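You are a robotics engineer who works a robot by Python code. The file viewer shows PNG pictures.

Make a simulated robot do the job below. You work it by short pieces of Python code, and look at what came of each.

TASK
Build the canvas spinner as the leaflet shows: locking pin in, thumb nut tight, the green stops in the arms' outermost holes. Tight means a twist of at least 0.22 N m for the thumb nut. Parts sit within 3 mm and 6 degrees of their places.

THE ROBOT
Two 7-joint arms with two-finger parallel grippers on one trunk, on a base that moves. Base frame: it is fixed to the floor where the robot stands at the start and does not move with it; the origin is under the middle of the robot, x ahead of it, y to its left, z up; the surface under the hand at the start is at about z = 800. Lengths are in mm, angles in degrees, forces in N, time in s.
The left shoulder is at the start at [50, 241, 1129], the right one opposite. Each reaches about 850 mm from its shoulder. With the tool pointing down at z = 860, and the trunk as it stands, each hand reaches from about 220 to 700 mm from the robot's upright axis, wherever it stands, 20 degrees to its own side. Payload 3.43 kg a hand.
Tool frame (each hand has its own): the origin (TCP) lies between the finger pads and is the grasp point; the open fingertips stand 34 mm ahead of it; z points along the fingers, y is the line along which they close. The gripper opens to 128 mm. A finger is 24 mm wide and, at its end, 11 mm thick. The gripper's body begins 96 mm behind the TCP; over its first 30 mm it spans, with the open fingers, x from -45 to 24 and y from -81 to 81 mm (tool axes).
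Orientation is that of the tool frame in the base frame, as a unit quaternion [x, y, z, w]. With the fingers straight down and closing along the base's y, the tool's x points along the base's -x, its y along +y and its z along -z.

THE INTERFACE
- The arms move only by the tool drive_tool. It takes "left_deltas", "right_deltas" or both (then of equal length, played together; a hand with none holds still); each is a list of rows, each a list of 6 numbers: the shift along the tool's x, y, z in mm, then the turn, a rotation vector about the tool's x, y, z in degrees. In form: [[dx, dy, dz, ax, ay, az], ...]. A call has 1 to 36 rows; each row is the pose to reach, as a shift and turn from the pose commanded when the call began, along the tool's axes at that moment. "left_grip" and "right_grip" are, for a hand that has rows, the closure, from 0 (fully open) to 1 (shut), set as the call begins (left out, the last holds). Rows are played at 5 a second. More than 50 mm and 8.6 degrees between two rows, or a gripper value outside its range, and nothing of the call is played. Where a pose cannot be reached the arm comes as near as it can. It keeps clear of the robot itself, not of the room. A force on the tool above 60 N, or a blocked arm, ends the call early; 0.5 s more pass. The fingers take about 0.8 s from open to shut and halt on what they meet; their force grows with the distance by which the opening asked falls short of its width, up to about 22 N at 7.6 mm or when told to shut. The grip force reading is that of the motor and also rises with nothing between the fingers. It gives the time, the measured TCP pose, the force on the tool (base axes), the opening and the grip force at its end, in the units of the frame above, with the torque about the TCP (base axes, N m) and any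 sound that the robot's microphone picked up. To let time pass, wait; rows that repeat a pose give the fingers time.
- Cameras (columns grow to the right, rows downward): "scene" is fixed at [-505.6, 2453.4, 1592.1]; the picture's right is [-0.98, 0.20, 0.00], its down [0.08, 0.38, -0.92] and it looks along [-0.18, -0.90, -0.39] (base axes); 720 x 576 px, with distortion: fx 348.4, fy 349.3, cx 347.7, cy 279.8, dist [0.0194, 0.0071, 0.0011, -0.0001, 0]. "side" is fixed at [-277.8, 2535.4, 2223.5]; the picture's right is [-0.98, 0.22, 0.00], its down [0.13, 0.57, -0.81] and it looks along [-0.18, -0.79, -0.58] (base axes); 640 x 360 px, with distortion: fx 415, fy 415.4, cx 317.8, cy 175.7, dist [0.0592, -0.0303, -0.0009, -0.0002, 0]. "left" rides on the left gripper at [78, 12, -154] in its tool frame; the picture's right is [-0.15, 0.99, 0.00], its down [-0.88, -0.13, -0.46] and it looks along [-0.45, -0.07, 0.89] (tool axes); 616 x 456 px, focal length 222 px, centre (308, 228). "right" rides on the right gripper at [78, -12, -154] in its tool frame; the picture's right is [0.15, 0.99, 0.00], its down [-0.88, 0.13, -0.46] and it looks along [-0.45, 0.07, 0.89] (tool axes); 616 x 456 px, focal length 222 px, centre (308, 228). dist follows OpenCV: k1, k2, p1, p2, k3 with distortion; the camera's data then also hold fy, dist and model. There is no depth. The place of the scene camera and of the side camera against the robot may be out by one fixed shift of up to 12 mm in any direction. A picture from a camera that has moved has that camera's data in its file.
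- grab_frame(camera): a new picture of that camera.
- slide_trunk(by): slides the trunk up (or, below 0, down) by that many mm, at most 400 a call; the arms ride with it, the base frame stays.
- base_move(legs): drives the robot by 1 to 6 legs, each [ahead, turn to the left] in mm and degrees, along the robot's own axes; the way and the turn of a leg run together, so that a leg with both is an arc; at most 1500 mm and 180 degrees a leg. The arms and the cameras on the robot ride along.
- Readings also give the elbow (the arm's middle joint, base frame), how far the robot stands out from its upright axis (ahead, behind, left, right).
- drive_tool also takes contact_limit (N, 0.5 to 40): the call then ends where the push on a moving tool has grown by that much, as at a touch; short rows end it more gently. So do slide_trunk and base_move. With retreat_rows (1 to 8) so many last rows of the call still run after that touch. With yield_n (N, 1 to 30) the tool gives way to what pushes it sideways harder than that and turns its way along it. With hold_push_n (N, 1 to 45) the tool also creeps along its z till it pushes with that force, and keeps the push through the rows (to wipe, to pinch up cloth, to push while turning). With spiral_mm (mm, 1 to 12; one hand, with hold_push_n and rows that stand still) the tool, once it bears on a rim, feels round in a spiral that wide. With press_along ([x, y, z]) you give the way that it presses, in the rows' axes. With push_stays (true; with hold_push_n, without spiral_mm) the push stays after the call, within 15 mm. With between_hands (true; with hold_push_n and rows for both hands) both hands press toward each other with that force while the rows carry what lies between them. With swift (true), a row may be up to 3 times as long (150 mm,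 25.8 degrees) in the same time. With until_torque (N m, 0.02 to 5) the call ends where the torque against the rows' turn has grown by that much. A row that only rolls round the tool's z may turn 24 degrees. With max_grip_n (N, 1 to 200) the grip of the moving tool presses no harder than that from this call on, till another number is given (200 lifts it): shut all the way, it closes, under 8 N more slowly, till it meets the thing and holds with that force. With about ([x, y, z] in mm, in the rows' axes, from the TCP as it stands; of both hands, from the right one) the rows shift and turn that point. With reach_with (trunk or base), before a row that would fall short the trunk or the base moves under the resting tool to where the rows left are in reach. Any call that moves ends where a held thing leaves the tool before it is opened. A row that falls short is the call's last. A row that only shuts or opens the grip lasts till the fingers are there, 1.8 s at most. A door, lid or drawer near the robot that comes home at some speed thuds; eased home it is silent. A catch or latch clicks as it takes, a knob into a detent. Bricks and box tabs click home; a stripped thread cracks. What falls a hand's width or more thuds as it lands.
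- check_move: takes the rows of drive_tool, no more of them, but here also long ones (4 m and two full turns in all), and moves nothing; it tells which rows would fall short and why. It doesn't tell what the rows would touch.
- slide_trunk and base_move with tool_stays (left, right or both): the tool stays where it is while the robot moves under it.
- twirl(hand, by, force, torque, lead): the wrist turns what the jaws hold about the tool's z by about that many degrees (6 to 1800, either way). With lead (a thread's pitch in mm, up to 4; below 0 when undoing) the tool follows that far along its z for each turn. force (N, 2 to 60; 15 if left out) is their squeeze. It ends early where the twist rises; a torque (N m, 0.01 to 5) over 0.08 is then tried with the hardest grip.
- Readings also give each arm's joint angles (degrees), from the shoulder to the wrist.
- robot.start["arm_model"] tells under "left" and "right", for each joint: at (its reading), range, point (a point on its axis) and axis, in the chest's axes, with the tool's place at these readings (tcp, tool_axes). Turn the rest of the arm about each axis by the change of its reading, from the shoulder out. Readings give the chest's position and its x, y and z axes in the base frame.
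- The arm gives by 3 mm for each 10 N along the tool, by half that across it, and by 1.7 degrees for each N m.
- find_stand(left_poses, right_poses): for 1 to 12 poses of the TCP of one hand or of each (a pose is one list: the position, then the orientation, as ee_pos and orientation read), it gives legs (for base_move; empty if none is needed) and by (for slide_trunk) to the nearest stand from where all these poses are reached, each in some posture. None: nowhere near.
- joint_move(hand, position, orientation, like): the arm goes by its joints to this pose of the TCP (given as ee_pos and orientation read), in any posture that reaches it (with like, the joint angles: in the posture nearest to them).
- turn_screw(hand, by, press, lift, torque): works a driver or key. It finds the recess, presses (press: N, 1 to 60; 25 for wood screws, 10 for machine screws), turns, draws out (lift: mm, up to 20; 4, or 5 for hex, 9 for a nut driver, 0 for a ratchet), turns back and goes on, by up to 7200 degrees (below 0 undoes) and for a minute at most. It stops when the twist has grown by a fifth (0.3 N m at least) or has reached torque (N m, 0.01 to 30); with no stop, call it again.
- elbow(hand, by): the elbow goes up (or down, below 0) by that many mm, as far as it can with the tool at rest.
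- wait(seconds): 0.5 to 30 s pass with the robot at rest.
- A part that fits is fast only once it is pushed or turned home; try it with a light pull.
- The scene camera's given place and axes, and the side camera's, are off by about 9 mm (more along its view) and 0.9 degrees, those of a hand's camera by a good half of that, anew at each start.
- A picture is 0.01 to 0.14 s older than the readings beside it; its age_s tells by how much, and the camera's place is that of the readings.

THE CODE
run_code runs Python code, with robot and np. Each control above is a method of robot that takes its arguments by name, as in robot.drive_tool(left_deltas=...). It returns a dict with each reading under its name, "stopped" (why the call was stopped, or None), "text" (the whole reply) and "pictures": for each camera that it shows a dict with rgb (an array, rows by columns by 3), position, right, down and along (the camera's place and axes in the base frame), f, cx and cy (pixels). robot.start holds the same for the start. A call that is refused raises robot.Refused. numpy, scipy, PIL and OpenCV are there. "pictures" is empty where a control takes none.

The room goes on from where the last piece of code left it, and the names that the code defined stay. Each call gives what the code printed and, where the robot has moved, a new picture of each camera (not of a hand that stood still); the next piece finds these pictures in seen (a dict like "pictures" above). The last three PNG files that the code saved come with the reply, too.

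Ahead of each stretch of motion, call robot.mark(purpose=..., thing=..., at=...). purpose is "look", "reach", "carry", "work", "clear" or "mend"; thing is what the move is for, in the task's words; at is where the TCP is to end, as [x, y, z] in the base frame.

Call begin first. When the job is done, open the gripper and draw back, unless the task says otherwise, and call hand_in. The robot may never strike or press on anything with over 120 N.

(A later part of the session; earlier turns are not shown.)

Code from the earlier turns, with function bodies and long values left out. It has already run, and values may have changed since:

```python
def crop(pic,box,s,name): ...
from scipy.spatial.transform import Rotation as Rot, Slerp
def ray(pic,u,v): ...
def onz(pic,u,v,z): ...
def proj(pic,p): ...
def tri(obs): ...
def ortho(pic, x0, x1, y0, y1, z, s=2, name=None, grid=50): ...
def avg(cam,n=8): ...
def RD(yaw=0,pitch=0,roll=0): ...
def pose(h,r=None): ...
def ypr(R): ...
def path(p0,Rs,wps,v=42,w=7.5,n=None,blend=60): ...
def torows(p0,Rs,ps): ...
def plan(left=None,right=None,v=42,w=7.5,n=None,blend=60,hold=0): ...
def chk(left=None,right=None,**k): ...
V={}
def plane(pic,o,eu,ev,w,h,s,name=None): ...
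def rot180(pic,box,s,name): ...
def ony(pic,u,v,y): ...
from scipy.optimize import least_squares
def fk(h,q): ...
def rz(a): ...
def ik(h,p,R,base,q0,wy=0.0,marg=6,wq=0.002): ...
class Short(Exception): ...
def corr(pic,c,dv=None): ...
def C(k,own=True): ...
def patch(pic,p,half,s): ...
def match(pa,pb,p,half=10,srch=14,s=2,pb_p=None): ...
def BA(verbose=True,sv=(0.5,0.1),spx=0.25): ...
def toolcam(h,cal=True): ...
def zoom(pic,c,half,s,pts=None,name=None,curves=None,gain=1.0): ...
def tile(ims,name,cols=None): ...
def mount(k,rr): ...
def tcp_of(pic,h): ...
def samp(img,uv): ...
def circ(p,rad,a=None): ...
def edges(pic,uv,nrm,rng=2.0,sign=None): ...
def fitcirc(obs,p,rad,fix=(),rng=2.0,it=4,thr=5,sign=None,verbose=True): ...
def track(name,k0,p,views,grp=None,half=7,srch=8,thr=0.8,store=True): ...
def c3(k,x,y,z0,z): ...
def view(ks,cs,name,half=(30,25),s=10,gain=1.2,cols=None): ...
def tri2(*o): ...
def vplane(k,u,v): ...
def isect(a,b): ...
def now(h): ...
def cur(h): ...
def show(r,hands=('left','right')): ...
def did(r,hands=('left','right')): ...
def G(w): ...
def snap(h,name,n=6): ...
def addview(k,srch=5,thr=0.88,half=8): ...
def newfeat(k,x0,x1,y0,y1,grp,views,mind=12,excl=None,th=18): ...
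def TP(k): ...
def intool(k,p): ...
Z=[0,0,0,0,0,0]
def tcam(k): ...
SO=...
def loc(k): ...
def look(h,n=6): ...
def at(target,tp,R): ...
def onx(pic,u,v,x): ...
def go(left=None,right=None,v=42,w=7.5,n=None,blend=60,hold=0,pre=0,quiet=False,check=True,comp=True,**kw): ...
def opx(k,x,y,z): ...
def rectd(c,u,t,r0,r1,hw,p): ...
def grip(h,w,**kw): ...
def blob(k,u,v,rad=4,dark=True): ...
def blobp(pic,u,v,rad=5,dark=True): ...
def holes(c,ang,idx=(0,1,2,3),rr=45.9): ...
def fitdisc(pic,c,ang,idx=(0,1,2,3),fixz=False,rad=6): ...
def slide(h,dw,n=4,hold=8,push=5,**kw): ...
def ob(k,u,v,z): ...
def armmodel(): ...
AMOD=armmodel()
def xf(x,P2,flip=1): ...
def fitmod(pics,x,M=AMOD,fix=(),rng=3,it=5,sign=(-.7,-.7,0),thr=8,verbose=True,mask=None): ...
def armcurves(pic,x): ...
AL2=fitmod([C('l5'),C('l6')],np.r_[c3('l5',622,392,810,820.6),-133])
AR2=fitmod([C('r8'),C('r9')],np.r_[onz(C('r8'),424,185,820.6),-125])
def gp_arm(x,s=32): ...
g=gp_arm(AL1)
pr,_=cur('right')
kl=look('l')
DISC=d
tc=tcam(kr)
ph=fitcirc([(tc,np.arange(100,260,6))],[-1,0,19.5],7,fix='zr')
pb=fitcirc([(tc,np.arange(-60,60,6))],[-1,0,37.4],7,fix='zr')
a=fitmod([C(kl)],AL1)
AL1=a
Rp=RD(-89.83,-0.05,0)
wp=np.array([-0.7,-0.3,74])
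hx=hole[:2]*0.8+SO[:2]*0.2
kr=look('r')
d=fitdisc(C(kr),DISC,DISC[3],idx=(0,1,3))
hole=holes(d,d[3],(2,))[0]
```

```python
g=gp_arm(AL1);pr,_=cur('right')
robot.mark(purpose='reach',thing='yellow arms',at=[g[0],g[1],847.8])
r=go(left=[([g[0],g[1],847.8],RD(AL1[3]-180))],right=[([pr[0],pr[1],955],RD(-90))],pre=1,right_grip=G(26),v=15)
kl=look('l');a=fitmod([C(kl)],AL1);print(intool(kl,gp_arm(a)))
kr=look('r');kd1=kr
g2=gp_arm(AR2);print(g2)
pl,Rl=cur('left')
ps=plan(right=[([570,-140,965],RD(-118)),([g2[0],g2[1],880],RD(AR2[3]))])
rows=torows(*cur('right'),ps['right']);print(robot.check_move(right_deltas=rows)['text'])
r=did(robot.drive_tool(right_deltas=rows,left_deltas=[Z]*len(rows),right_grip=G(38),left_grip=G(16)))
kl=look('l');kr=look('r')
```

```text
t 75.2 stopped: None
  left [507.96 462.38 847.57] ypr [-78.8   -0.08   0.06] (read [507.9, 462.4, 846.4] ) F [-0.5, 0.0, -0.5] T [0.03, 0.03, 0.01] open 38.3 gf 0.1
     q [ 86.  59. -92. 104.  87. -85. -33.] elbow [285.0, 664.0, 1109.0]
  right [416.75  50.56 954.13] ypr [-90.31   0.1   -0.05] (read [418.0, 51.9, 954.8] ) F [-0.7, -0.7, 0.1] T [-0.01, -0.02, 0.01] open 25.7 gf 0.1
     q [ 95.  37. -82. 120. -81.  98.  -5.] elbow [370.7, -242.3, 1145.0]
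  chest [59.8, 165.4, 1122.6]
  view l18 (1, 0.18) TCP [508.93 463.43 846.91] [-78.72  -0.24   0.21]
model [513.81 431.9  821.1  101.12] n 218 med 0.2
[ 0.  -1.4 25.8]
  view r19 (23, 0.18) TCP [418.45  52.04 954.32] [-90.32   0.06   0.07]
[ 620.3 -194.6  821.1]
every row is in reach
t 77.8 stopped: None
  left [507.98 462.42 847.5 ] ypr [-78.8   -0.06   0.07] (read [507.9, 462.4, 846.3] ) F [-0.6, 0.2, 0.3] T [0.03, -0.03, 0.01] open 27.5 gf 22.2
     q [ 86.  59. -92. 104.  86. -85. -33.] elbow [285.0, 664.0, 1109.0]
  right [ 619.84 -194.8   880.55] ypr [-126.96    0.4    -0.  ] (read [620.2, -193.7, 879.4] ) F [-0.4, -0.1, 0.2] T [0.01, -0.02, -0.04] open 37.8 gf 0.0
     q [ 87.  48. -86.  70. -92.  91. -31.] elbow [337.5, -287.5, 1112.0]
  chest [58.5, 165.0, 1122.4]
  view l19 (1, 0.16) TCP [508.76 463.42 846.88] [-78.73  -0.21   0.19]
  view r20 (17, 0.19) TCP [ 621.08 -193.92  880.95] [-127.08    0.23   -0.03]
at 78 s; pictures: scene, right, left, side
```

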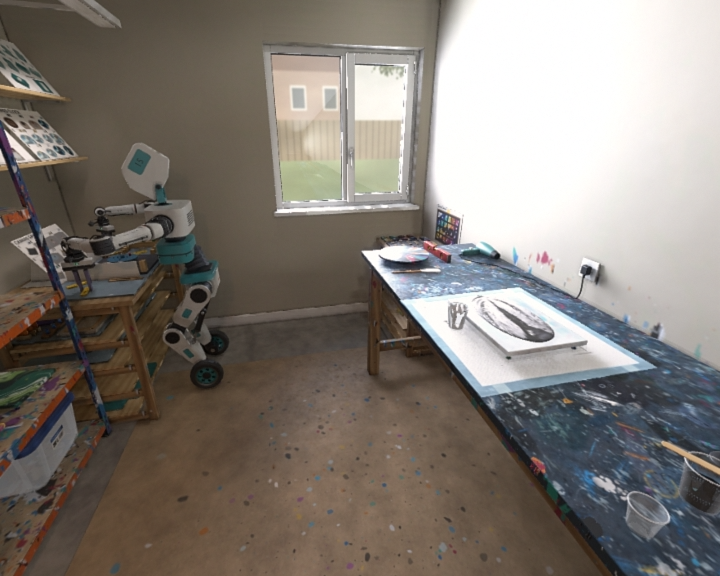

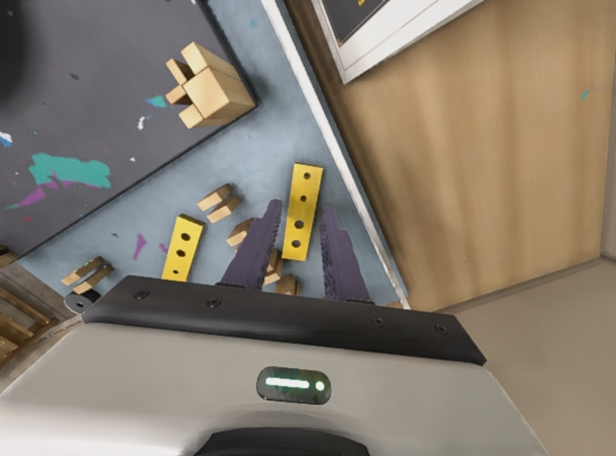

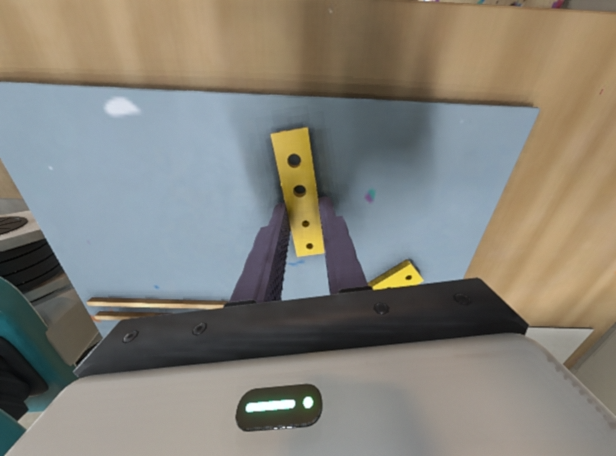

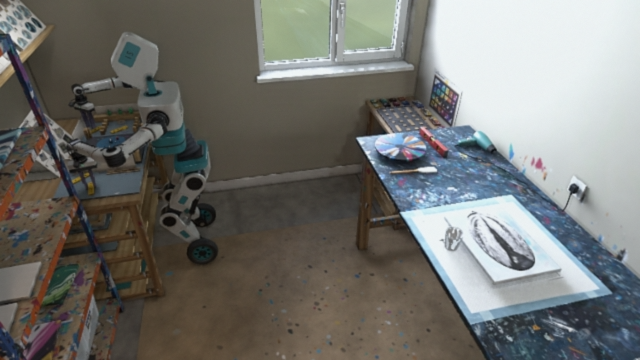

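```python
tc=tcam(kr)
tile([zoom(tc,(340,255),(70,60),8,gain=1.2,curves=[proj(tc,[[10,19+t_,z] for z,t_ in((34,11),(-6,11),(-6,17),(-60,21),(-96,24))])])],'a.png')
print('back wall top edge',[onz(C(kr),u,v,909).round(1) for u,v in((268,0),(335,150),(404,306))])
a=fitmod([C(kr)],AR2);AR2=a;print(intool(kr,gp_arm(a)))
# disc after the pin
ds=[fitdisc(C(kd1),DISC,DISC[3],idx=(0,1,3))]
def pegs(d,phi): 
    a=np.radians(phi+d[3]-45);return np.array([[d[0]+q*np.cos(a),d[1]+q*np.sin(a),d[2]+8] for q in(25,49)])
DISC=ds[0]
tile([zoom(C(kd1),proj(C(kd1),DISC[:3])[0],(60,55),10,curves=[proj(C(kd1),circ(p,2.7)) for ph in(0,90,180,270) for p in pegs(DISC,ph)]+[proj(C(kd1),circ(p-[0,0,8],3)) for ph in(0,90,180,270) for p in pegs(DISC,ph)])],'b.png')
at_=fitmod([tcam(kl)],[-32,0,26,0]);
```

```text
back wall top edge [array([672.6, -74.4, 909. ]), array([ 672.1, -145.3,  909. ]), array([ 670.8, -281.6,  909. ])]
model [ 640.05 -168.84  821.6  -127.35] n 218 med 0.2
[-0.3 -0.1 59.4]
disc [451.04  85.17 870.12  45.61] res 0.07
model [-32.03  -0.2   25.87   0.1 ] n 218 med 0.2
at 78 s; pictures: a.png, b.png
```

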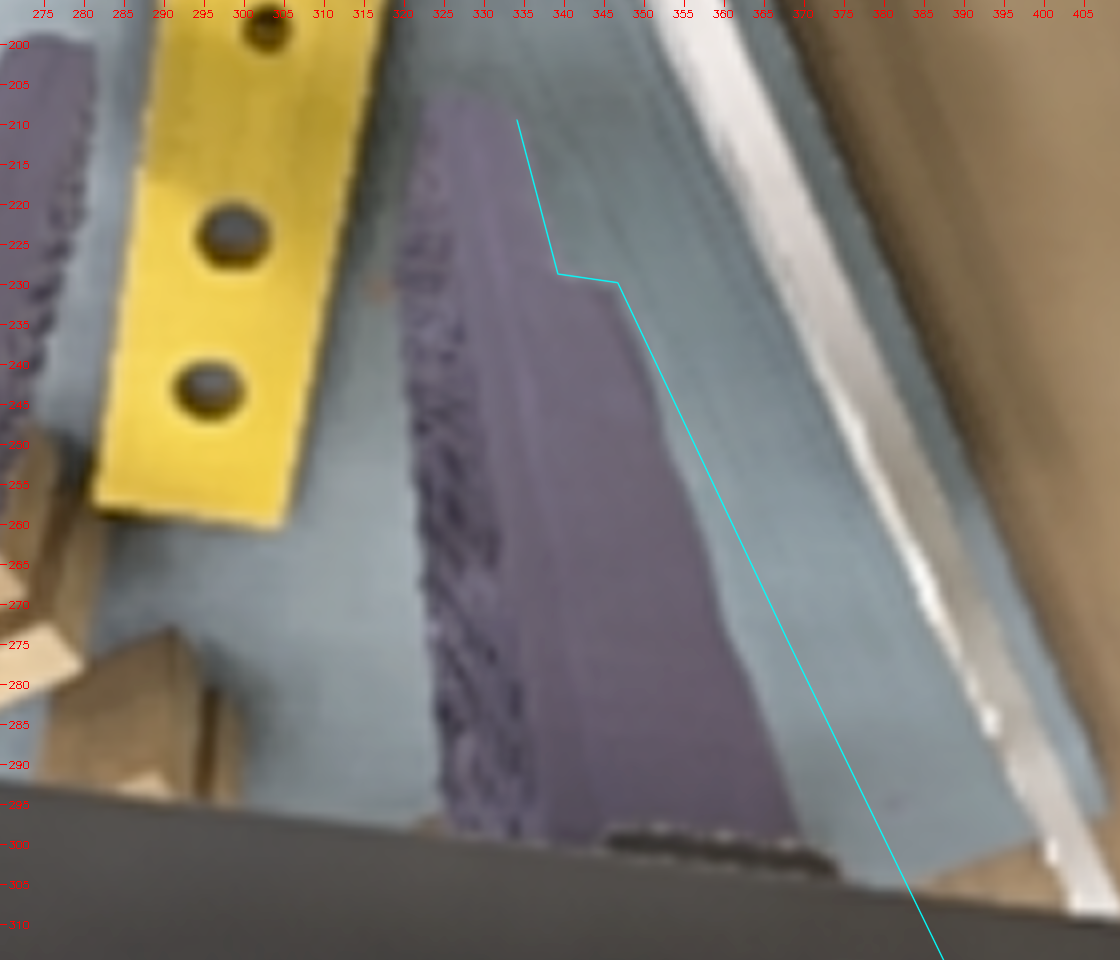

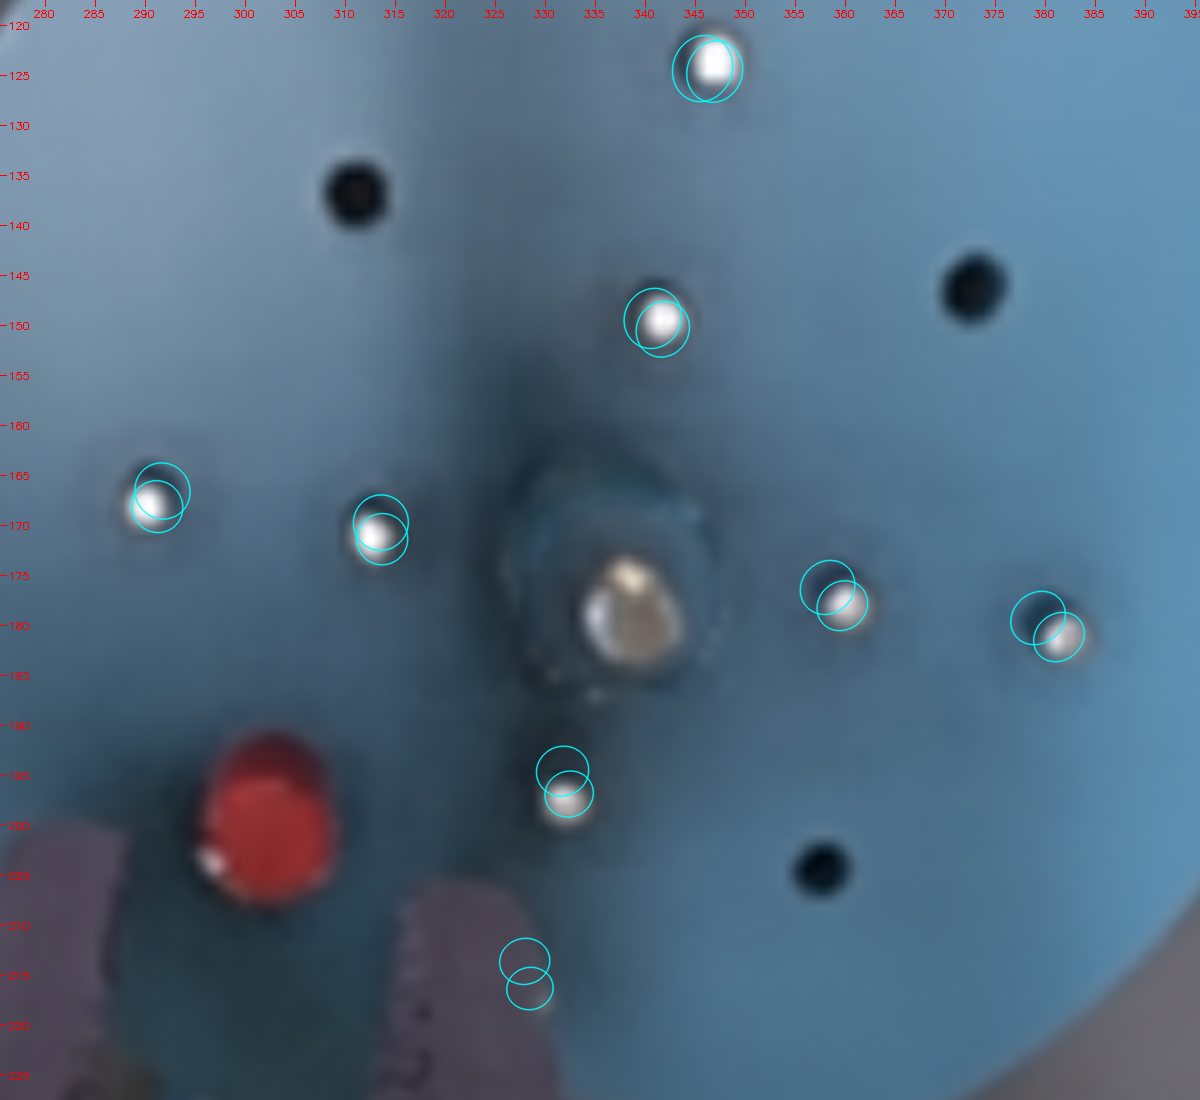

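```python
def pegs(d,phi,z=8): 
    a=np.radians(phi+d[3]-45);return np.array([[d[0]+q*np.cos(a),d[1]+q*np.sin(a),d[2]+z] for q in(25.7,49.7)])
def armpose(d,phi,at_,dz):
    """TCP pose that sets the held arm (model at_ in tool frame) over the pegs at phi, its underside dz over the disc"""
    yaw=phi+d[3]-45-180+at_[3]; yaw=(yaw+270)%360-270
    R=RD(yaw);mid=xf(at_[:4],np.array([[12.,0]]))[0]+[0,0,10]
    return at(pegs(d,phi,dz).mean(0),mid,R),R
DISC=np.array([450.9,85.2,870.6,45.55])
p,R=armpose(DISC,90,at_,21);print(p,ypr(R))
g2=gp_arm(AR2)
robot.mark(purpose='carry',thing='first yellow arm',at=[p[0],p[1],p[2]-21])
r=go(left=[([507,463,935],RD(-79)),([492,390,985],RD(-82)),([460,215,985],RD(-88)),(p+[0,6,35],R),(p,R)],right=[([g2[0],g2[1],847.8],RD(AR2[3]))],blend=45)
kl=look('l');kr=look('r')
at_=fitmod([tcam(kl)],at_)
d=fitdisc(C(kl),DISC,DISC[3],idx=(0,1))
a=fitmod([C(kr)],AR2);print(intool(kr,gp_arm(a)))
tile([zoom(C(kl),(305,225),(70,60),9,curves=armcurves(tcam(kl),at_)+[proj(C(kl),circ(p,2.7)) for ph in(0,90,180,270) for p in pegs(DISC,ph)])],'a.png')
```

```text
[450.5 142.9 927.5] [-89.3  -0.    0. ]
t 80.8 stopped: None
  left [449.83 141.83 928.34] ypr [-89.52   0.28  -0.23] (read [447.6, 142.8, 928.3] ) F [0.7, -0.3, -0.5] T [-0.01, -0.02, -0.01] open 27.5 gf 22.0
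     q [ 96.  10. -89.  97.  96. -91.  -2.] elbow [414.4, 441.5, 1157.8]
  right [ 620.04 -193.98  847.14] ypr [-127.51    0.32    0.01] (read [622.1, -193.9, 846.8] ) F [0.3, -0.6, 0.5] T [0.0, 0.02, 0.03] open 37.8 gf 0.1
     q [ 84.  47. -88.  69. -93.  87. -30.] elbow [337.0, -288.5, 1102.5]
  chest [60.1, 166.1, 1123.5]
  view l20 (12, 0.16) TCP [449.36 142.84 928.4 ] [-89.58   0.17  -0.23]
  view r21 (8, 0.34) TCP [ 621.7  -194.57  847.53] [-127.53    0.31    0.09]
model [-31.89  -0.17  25.42   0.1 ] n 214 med 0.2
disc [451.88  77.63 869.14  35.43] res 0.0
model [ 640.05 -168.5   821.48 -127.26] n 218 med 0.1
[-0.  -1.2 26.1]
at 81 s; pictures: scene, right, left, side, a.png
```

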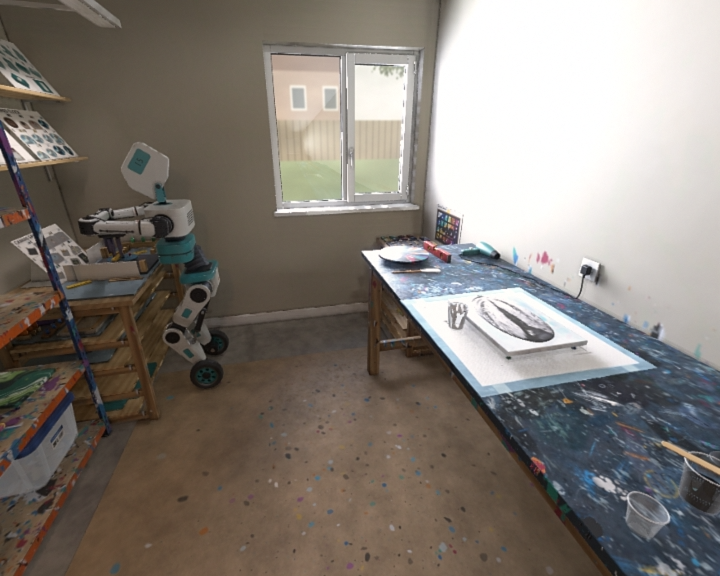

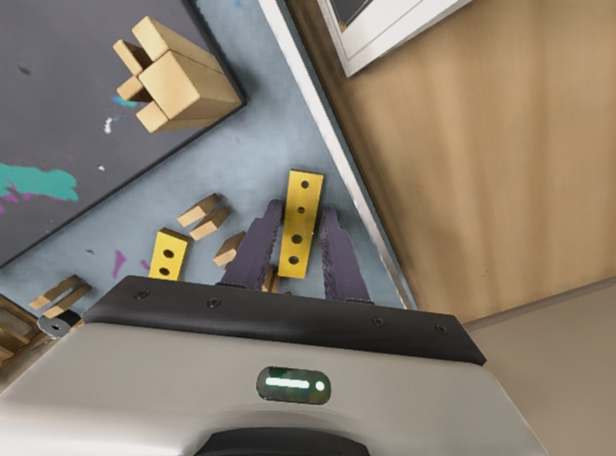

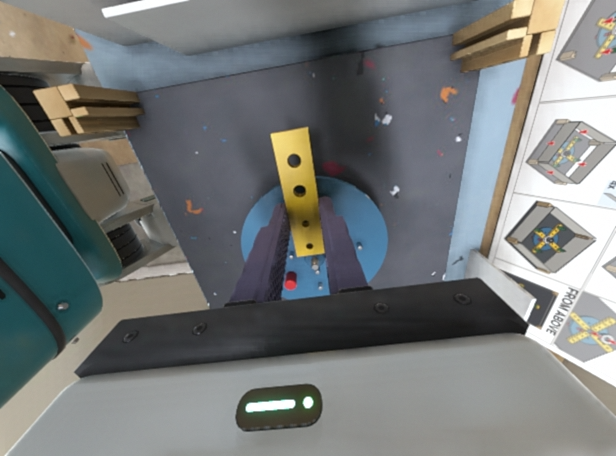

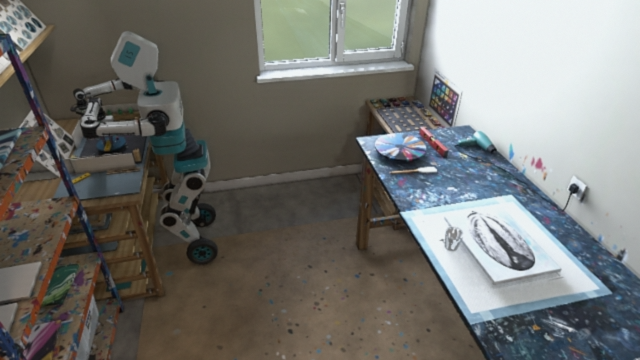

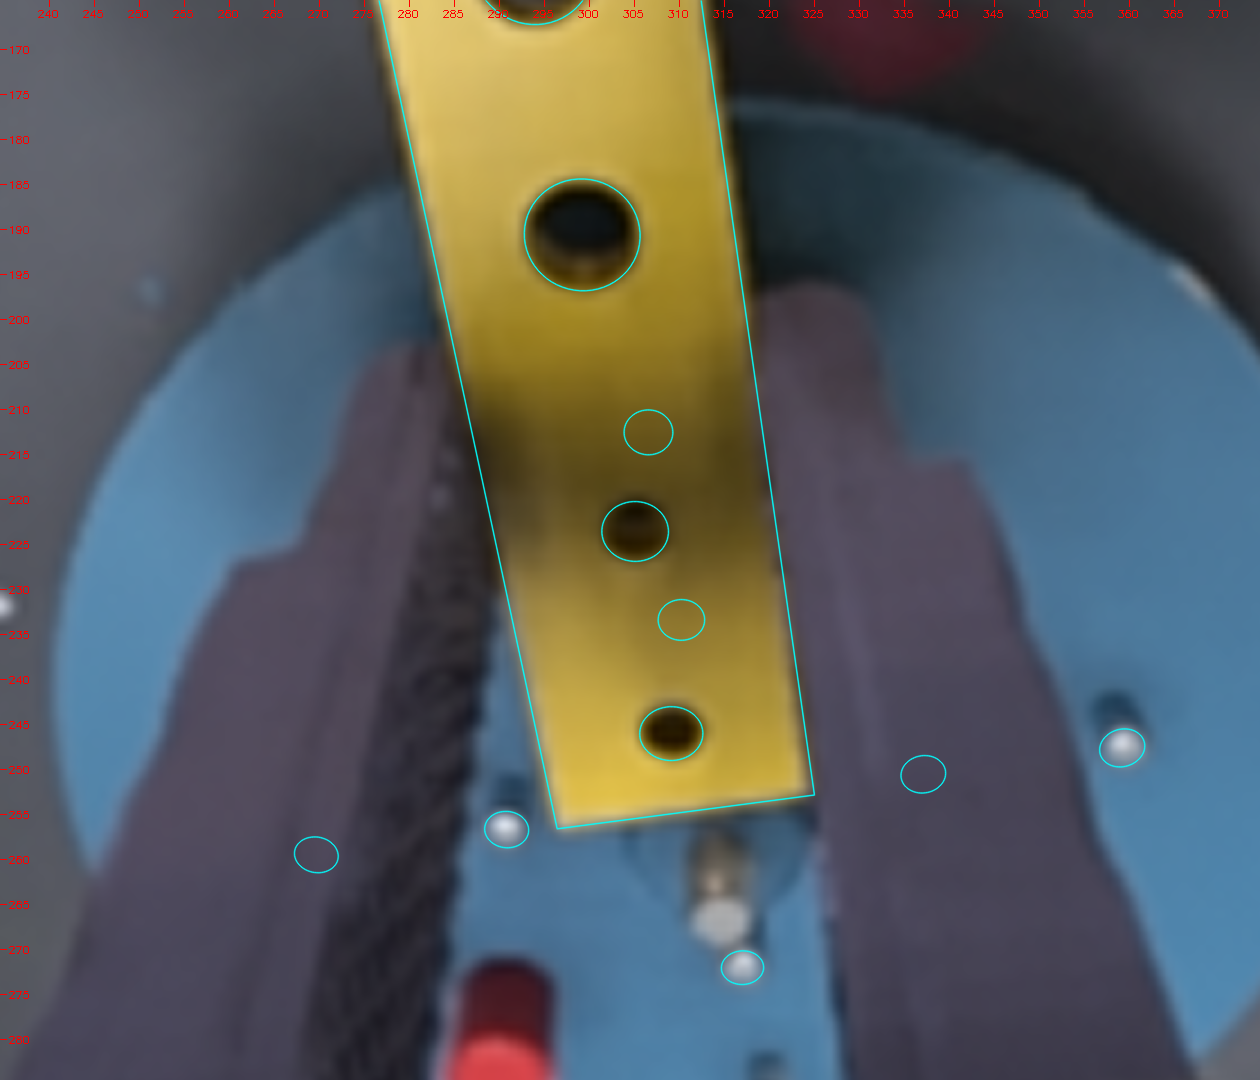

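```python
def armerr(k,d,phi,at_):
    p,R=TP(k);h=np.array([p+R@(q+[0,0,10]) for q in xf(at_[:4],np.array([[0.,0],[24,0]]))]);e=pegs(d,phi,0)-h
    with np.printoptions(precision=2): print('  pegs minus holes',e[0],e[1])
    return e
armerr(kl,DISC,90,at_)
p,R=armpose(DISC,90,at_,11)
rows=torows(*cur('left'),plan(left=[(p,R)],n=4)['left'])
r=did(robot.drive_tool(left_deltas=rows,right_deltas=[Z]*len(rows),right_grip=G(16)))
kl=look('l');kr=look('r');e=armerr(kl,DISC,90,at_)
```

```text
pegs minus holes [  1.37   0.06 -22.47] [  1.27   0.05 -22.4 ]
t 81.9 stopped: None
  left [451.24 142.37 918.22] ypr [-89.61  -0.02  -0.22] (read [449.4, 141.7, 918.7] ) F [-0.4, -1.0, -0.1] T [0.02, 0.02, 0.0] open 27.5 gf 22.2
     q [ 95.  10. -90.  97.  95. -90.  -2.] elbow [417.5, 439.8, 1152.5]
  right [ 619.42 -194.63  847.59] ypr [-127.46    0.01   -0.12] (read [622.2, -193.6, 847.0] ) F [0.2, 0.3, -0.4] T [-0.01, -0.02, -0.01] open 27.5 gf 22.5
     q [ 84.  47. -88.  69. -93.  87. -31.] elbow [336.6, -286.8, 1103.5]
  chest [60.0, 166.1, 1123.5]
  view l21 (12, 0.12) TCP [450.71 142.66 918.31] [-89.61   0.04  -0.26]
  view r22 (9, 0.41) TCP [ 621.6  -194.47  847.83] [-127.56   -0.1    -0.05]
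  pegs minus holes [  0.05   0.16 -12.31] [ -0.06   0.16 -12.29]
at 82 s; pictures: scene, right, left, side
```

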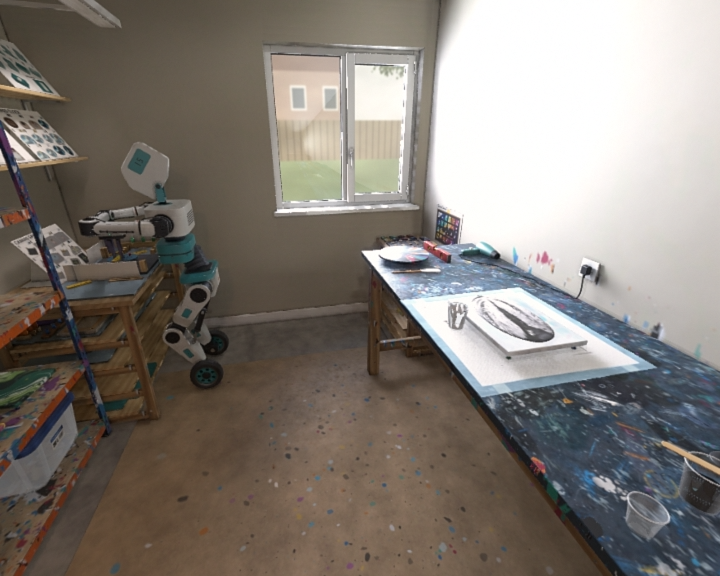

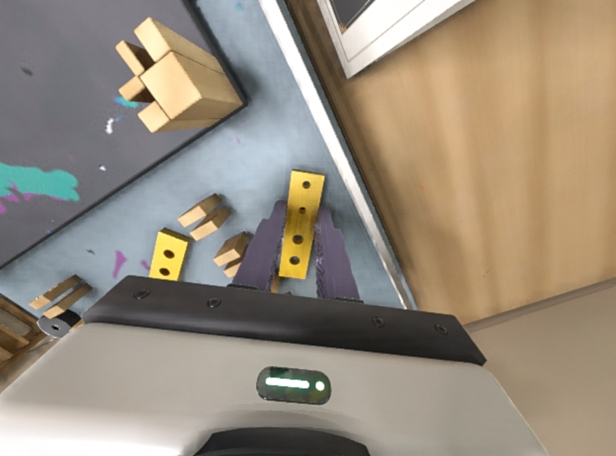

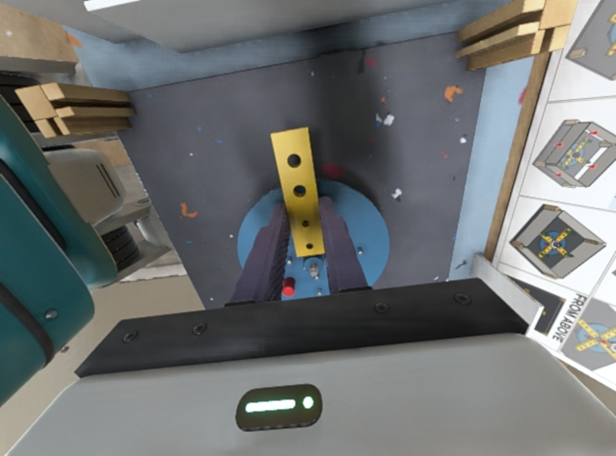

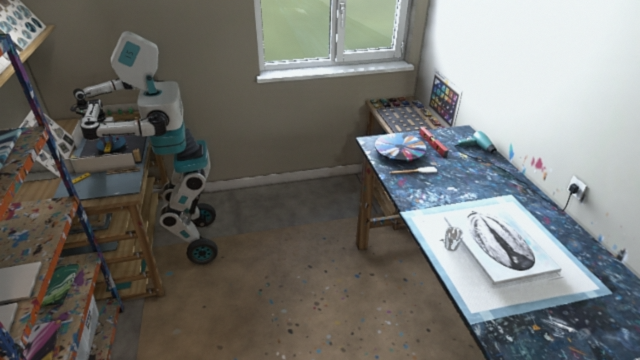

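```python
def down(h,dz,lim=4,dxy=(0,0),v=3.0):
    p,R=cur(h)
    wps=[(p+[dxy[0],dxy[1],-min(2,dz/2)],R),(p+[dxy[0],dxy[1],-dz],R)]
    return go(**{h:wps},v=v,blend=0,contact_limit=lim,comp=False)
robot.mark(purpose='work',thing='first yellow arm',at=[450.7,142.7,906])
r=down('left',13.3,4)
kl=look('l');a2=fitmod([tcam(kl)],np.r_[at_,0]);e=armerr(kl,DISC,90,at_)
tile([zoom(V[kl],(305,225),(70,60),9,gain=1.3)],'a.png')
```

```text
t 83.6 stopped: None
  left [450.4  142.26 905.47] ypr [-89.61   0.17  -0.2 ] (read [451.3, 142.0, 906.1] ) F [-0.4, 1.4, 2.9] T [-0.04, -0.05, 0.0] open 27.5 gf 22.4
     q [ 94.  10. -91.  97.  94. -89.  -2.] elbow [415.4, 441.6, 1144.0]
  chest [59.9, 166.1, 1123.6]
  view l22 (11, 0.12) TCP [450.94 142.92 906.05] [-89.57   0.14  -0.13]
model [-31.75  -0.14  25.28   0.2    0.7 ] n 204 med 0.2
  pegs minus holes [-0.29 -0.04 -0.1 ] [-0.38 -0.04 -0.04]
at 84 s; pictures: scene, left, side, a.png
```

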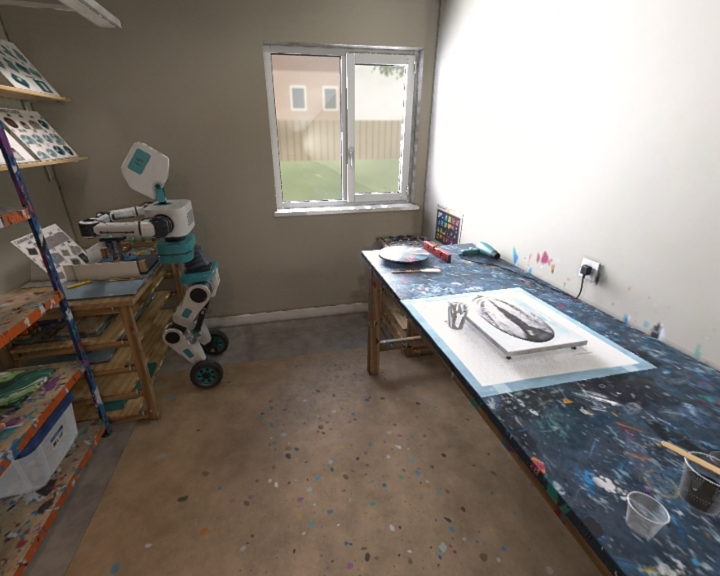

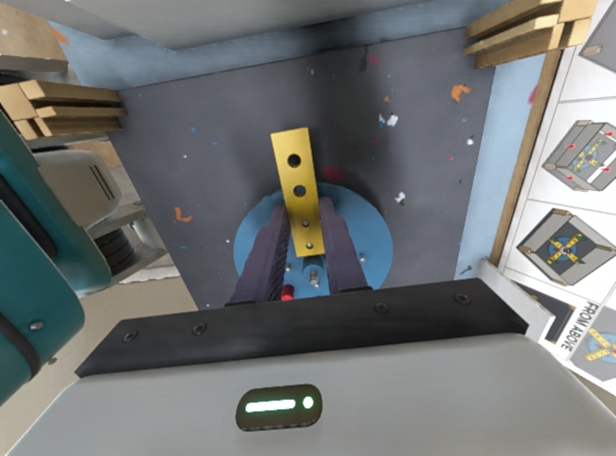

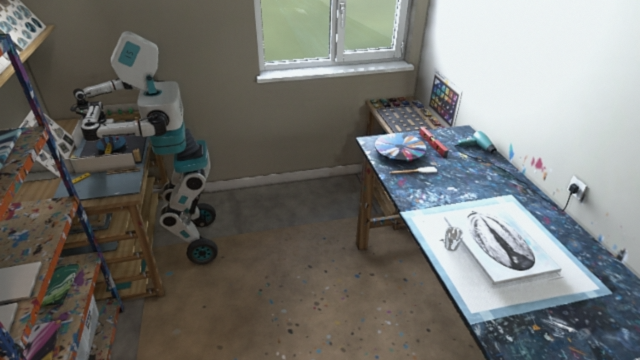

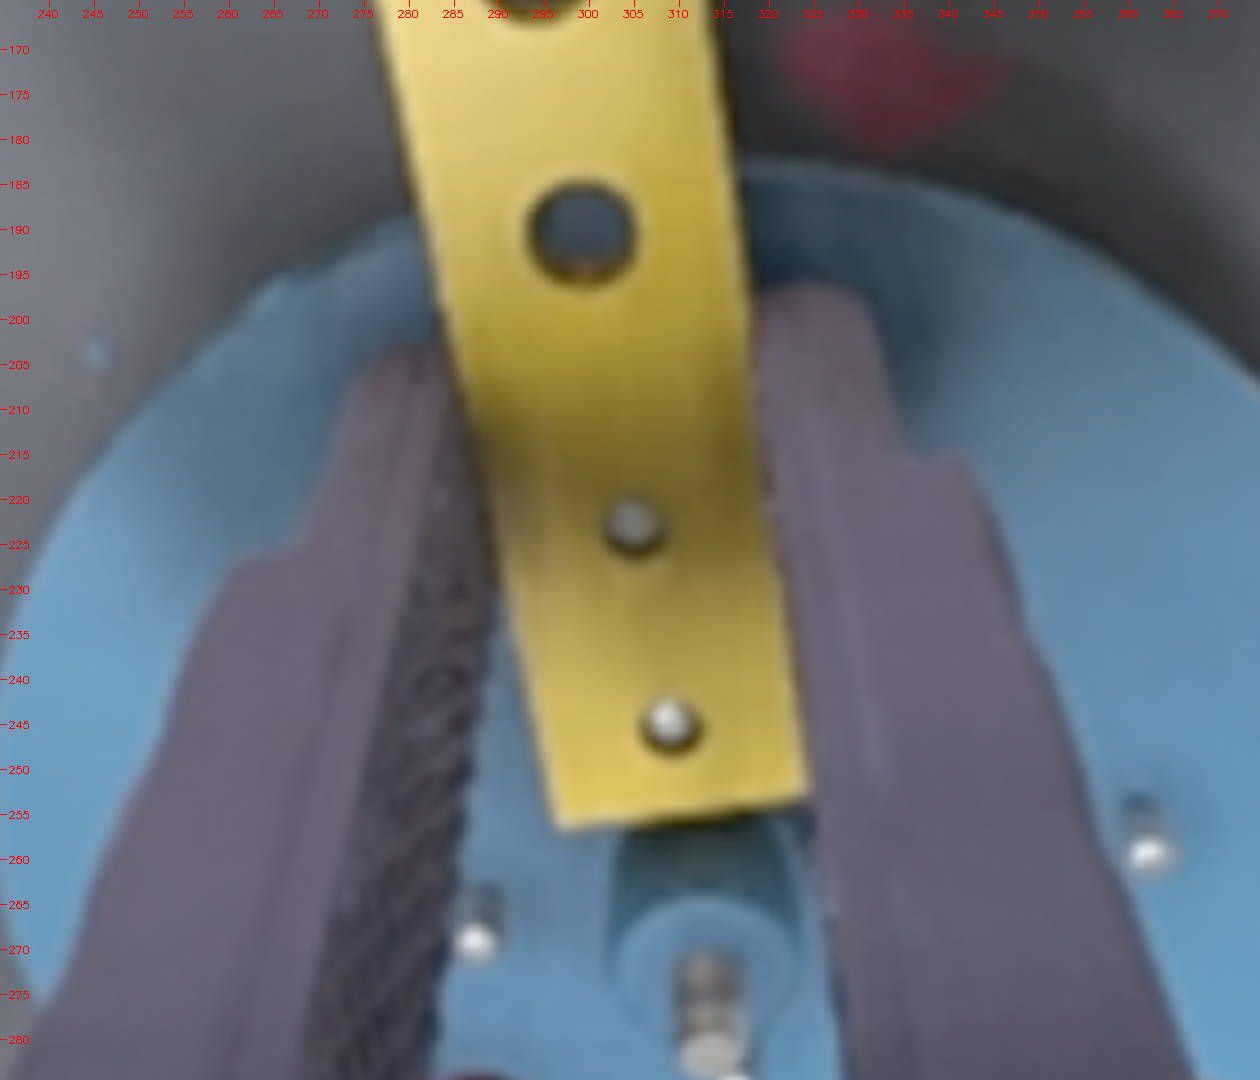

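```python
atr=fitmod([tcam(kr)],[32,0,26,180])
p,R=armpose(DISC,270,atr,20);print(p,ypr(R))
pl,_=cur('left');pr,Rr=cur('right');g=gp_arm(AL2)
robot.mark(purpose='carry',thing='second yellow arm',at=[p[0],p[1],p[2]-20])
r=go(left=[(pl+[0,0,55],RD(-89.5)),([500,250,985],RD(-45)),([585,362,975],RD(25)),([g[0],g[1],925],RD(AL2[3]+180)),([g[0],g[1],880],RD(AL2[3]+180))],
     right=[(pr+[-2,0,85],Rr),([560,-150,975],RD(-118)),([465,-5,970],RD(-92)),(p+[0,-3,25],R),(p,R)],pre=1,left_grip=G(38),blend=40)
kl=look('l');kr=look('r')
atr=fitmod([tcam(kr)],atr)
a=fitmod([C(kl)],AL2);print(intool(kl,gp_arm(a)))
e=armerr(kr,DISC,270,atr)
tile([zoom(C(kr),(305,180),(70,70),8,curves=armcurves(tcam(kr),atr)+[proj(C(kr),circ(p,2.7)) for ph in(0,90,180,270) for p in pegs(DISC,ph)])],'a.png')
```

```text
model [ 31.85  -0.17  26.18 179.89] n 216 med 0.11
[451.6  27.7 926.8] [-89.6  -0.    0. ]
t 89.1 stopped: None
  left [594.79 376.24 877.94] ypr [42.94 -0.04  0.05] (read [593.7, 374.1, 879.5] ) F [0.0, -0.2, -0.5] T [-0.04, -0.01, -0.01] open 38.7 gf 0.0
     q [ 94.  36. -97.  82.  94. -85.  88.] elbow [373.1, 573.8, 1138.1]
  right [452.53  27.52 925.67] ypr [-89.49   0.18   0.12] (read [452.5, 27.2, 925.6] ) F [0.3, 0.1, 0.4] T [0.03, -0.01, 0.0] open 27.5 gf 22.2
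     q [ 91.  40. -84. 116. -86.  95. -14.] elbow [363.0, -258.1, 1133.3]
  chest [60.0, 166.1, 1123.9]
  view l23 (5, 0.21) TCP [594.23 375.52 879.13] [42.98 -0.16 -0.01]
  view r23 (14, 0.18) TCP [452.8   28.6  925.65] [-89.46   0.1    0.08]
model [ 31.81  -0.16  26.26 179.91] n 200 med 0.11
model [ 618.71  397.68  821.14 -137.12] n 218 med 0.1
[-1.2 -0.4 58. ]
  pegs minus holes [ -1.24  -0.84 -18.73] [ -1.28  -0.84 -18.77]
at 89 s; pictures: scene, right, left, side, a.png
```

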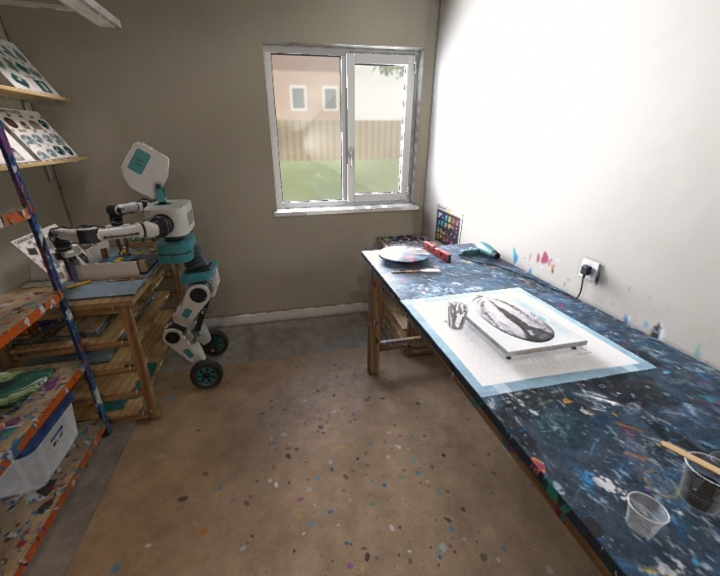

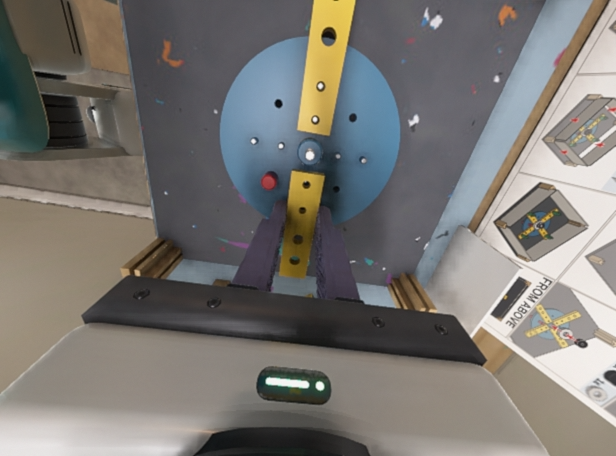

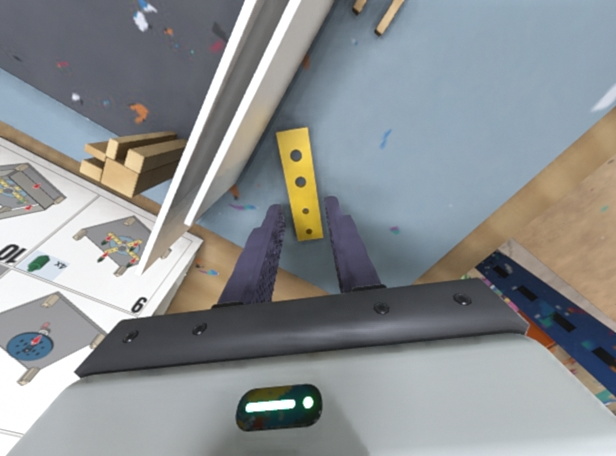

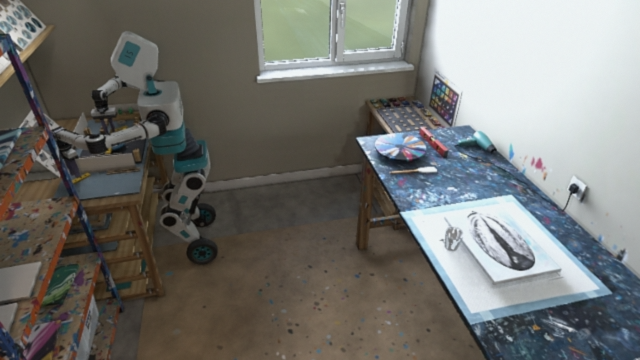

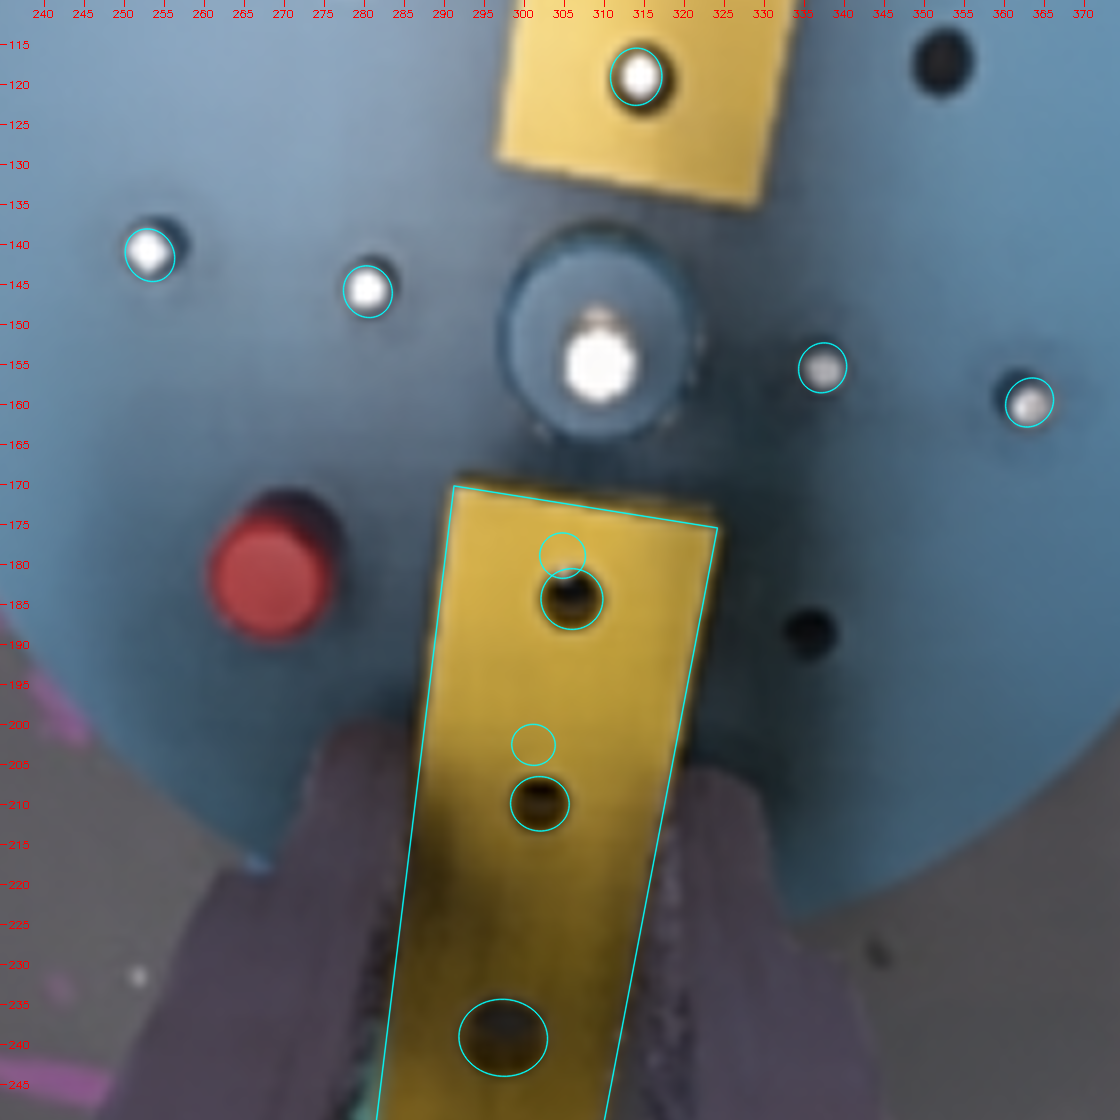

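```python
AL2=a;g=gp_arm(AL2)
DISC=fitdisc(C(kr),DISC,DISC[3],idx=(0,1,3));DISC[2]=870.6
p,R=armpose(DISC,270,atr,11)
r=go(left=[([g[0],g[1],847.8],RD(AL2[3]+180))],right=[(p,R)],v=15)
kl=look('l');kr=look('r')
a=fitmod([C(kl)],AL2);print(intool(kl,gp_arm(a)))
DISC=fitdisc(C(kr),DISC,DISC[3],idx=(0,1,3));DISC[2]=870.6
e=armerr(kr,DISC,270,atr)
```

```text
disc [450.94  85.23 870.11  44.92] res 0.1
t 90.4 stopped: None
  left [594.53 376.33 847.71] ypr [42.94 -0.06  0.06] (read [593.0, 375.0, 848.1] ) F [-0.4, -0.2, 0.2] T [0.0, 0.02, 0.01] open 38.7 gf 0.1
     q [  92.   36. -100.   81.   93.  -81.   88.] elbow [372.1, 573.1, 1130.9]
  right [450.46  27.56 919.24] ypr [-90.01   0.16   0.11] (read [449.5, 25.9, 919.1] ) F [0.9, 0.0, -0.8] T [-0.01, 0.01, 0.02] open 27.5 gf 22.1
     q [ 91.  40. -85. 116. -87.  95. -14.] elbow [360.5, -258.3, 1129.8]
  chest [60.0, 166.1, 1123.0]
  view l24 (4, 0.31) TCP [594.9  376.11 848.08] [42.94 -0.03  0.02]
  view r24 (15, 0.13) TCP [450.98  27.89 918.96] [-89.96   0.15   0.08]
model [ 618.68  397.71  821.23 -137.09] n 218 med 0.1
[-0.1 -0.4 26.8]
disc [450.83  85.34 870.3   44.8 ] res 0.23
  pegs minus holes [ -0.11   0.04 -12.01] [ -0.25   0.04 -12.07]
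at 90 s; pictures: scene, right, left, side
```

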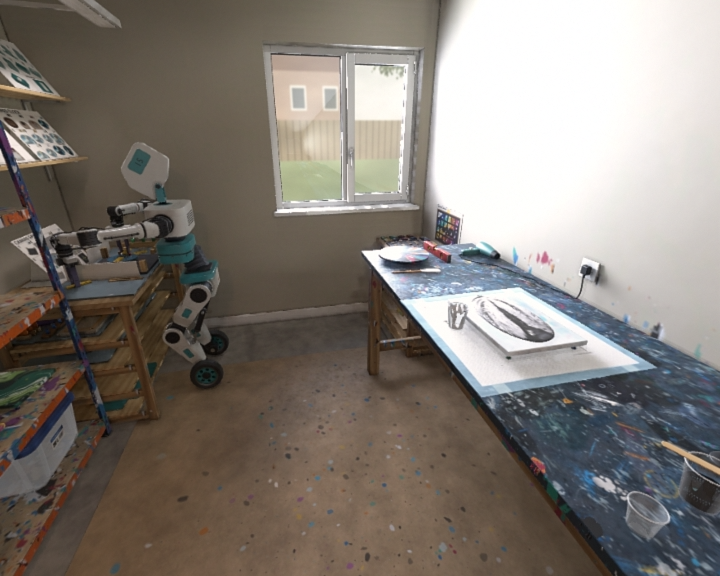

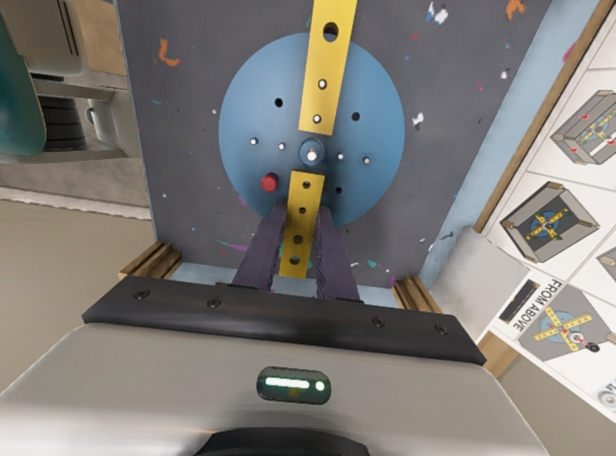

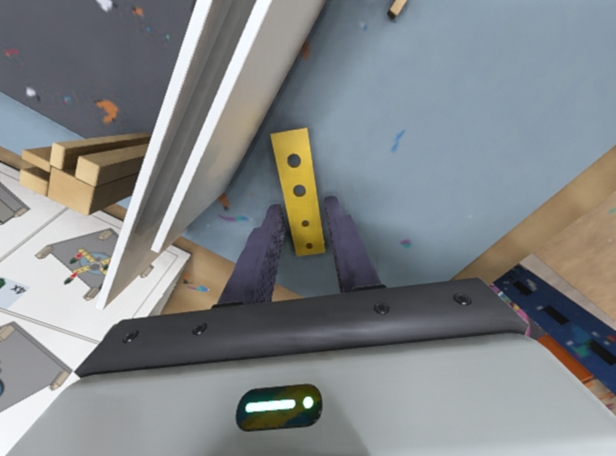

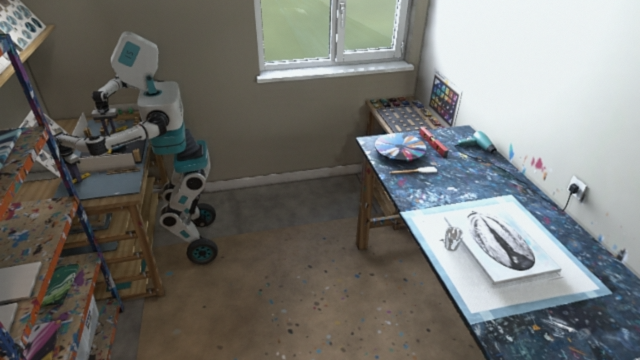

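```python
robot.mark(purpose='work',thing='second yellow arm',at=[451,27.9,906.5])
r=down('right',13.2,4)
kr=look('r');a2=fitmod([tcam(kr)],np.r_[atr,0]);e=armerr(kr,DISC,270,atr)
tile([zoom(V[kr],(305,200),(70,60),7,gain=1.3)],'a.png')
```

```text
t 92.3 stopped: stopped in row 7 (right hand): the force on the tool changed by as much as was asked; the commanded pose now lies on the row's line, as far along as the tool got
  right [450.49  27.36 907.43] ypr [-89.98   0.09   0.02] (read [450.9, 26.4, 906.8] ) F [0.0, 0.2, 0.0] T [0.04, -0.02, -0.03] open 27.5 gf 21.8
     q [ 89.  40. -86. 117. -89.  94. -14.] elbow [361.6, -259.8, 1122.7]
   | stopped in row 7 (right hand): the force on the tool changed by as much as was asked; the commanded pose now lies on the row's line, as far along as the tool got
  chest [59.7, 165.9, 1123.4]
  view r25 (14, 0.2) TCP [451.1   27.66 907.18] [-90.     0.08   0.02]
model [ 32.28  -0.18  24.94 179.89  -0.53] n 213 med 0.11
  pegs minus holes [-0.22  0.23 -0.27] [-0.34  0.23 -0.31]
at 92 s; pictures: scene, right, side, a.png
```

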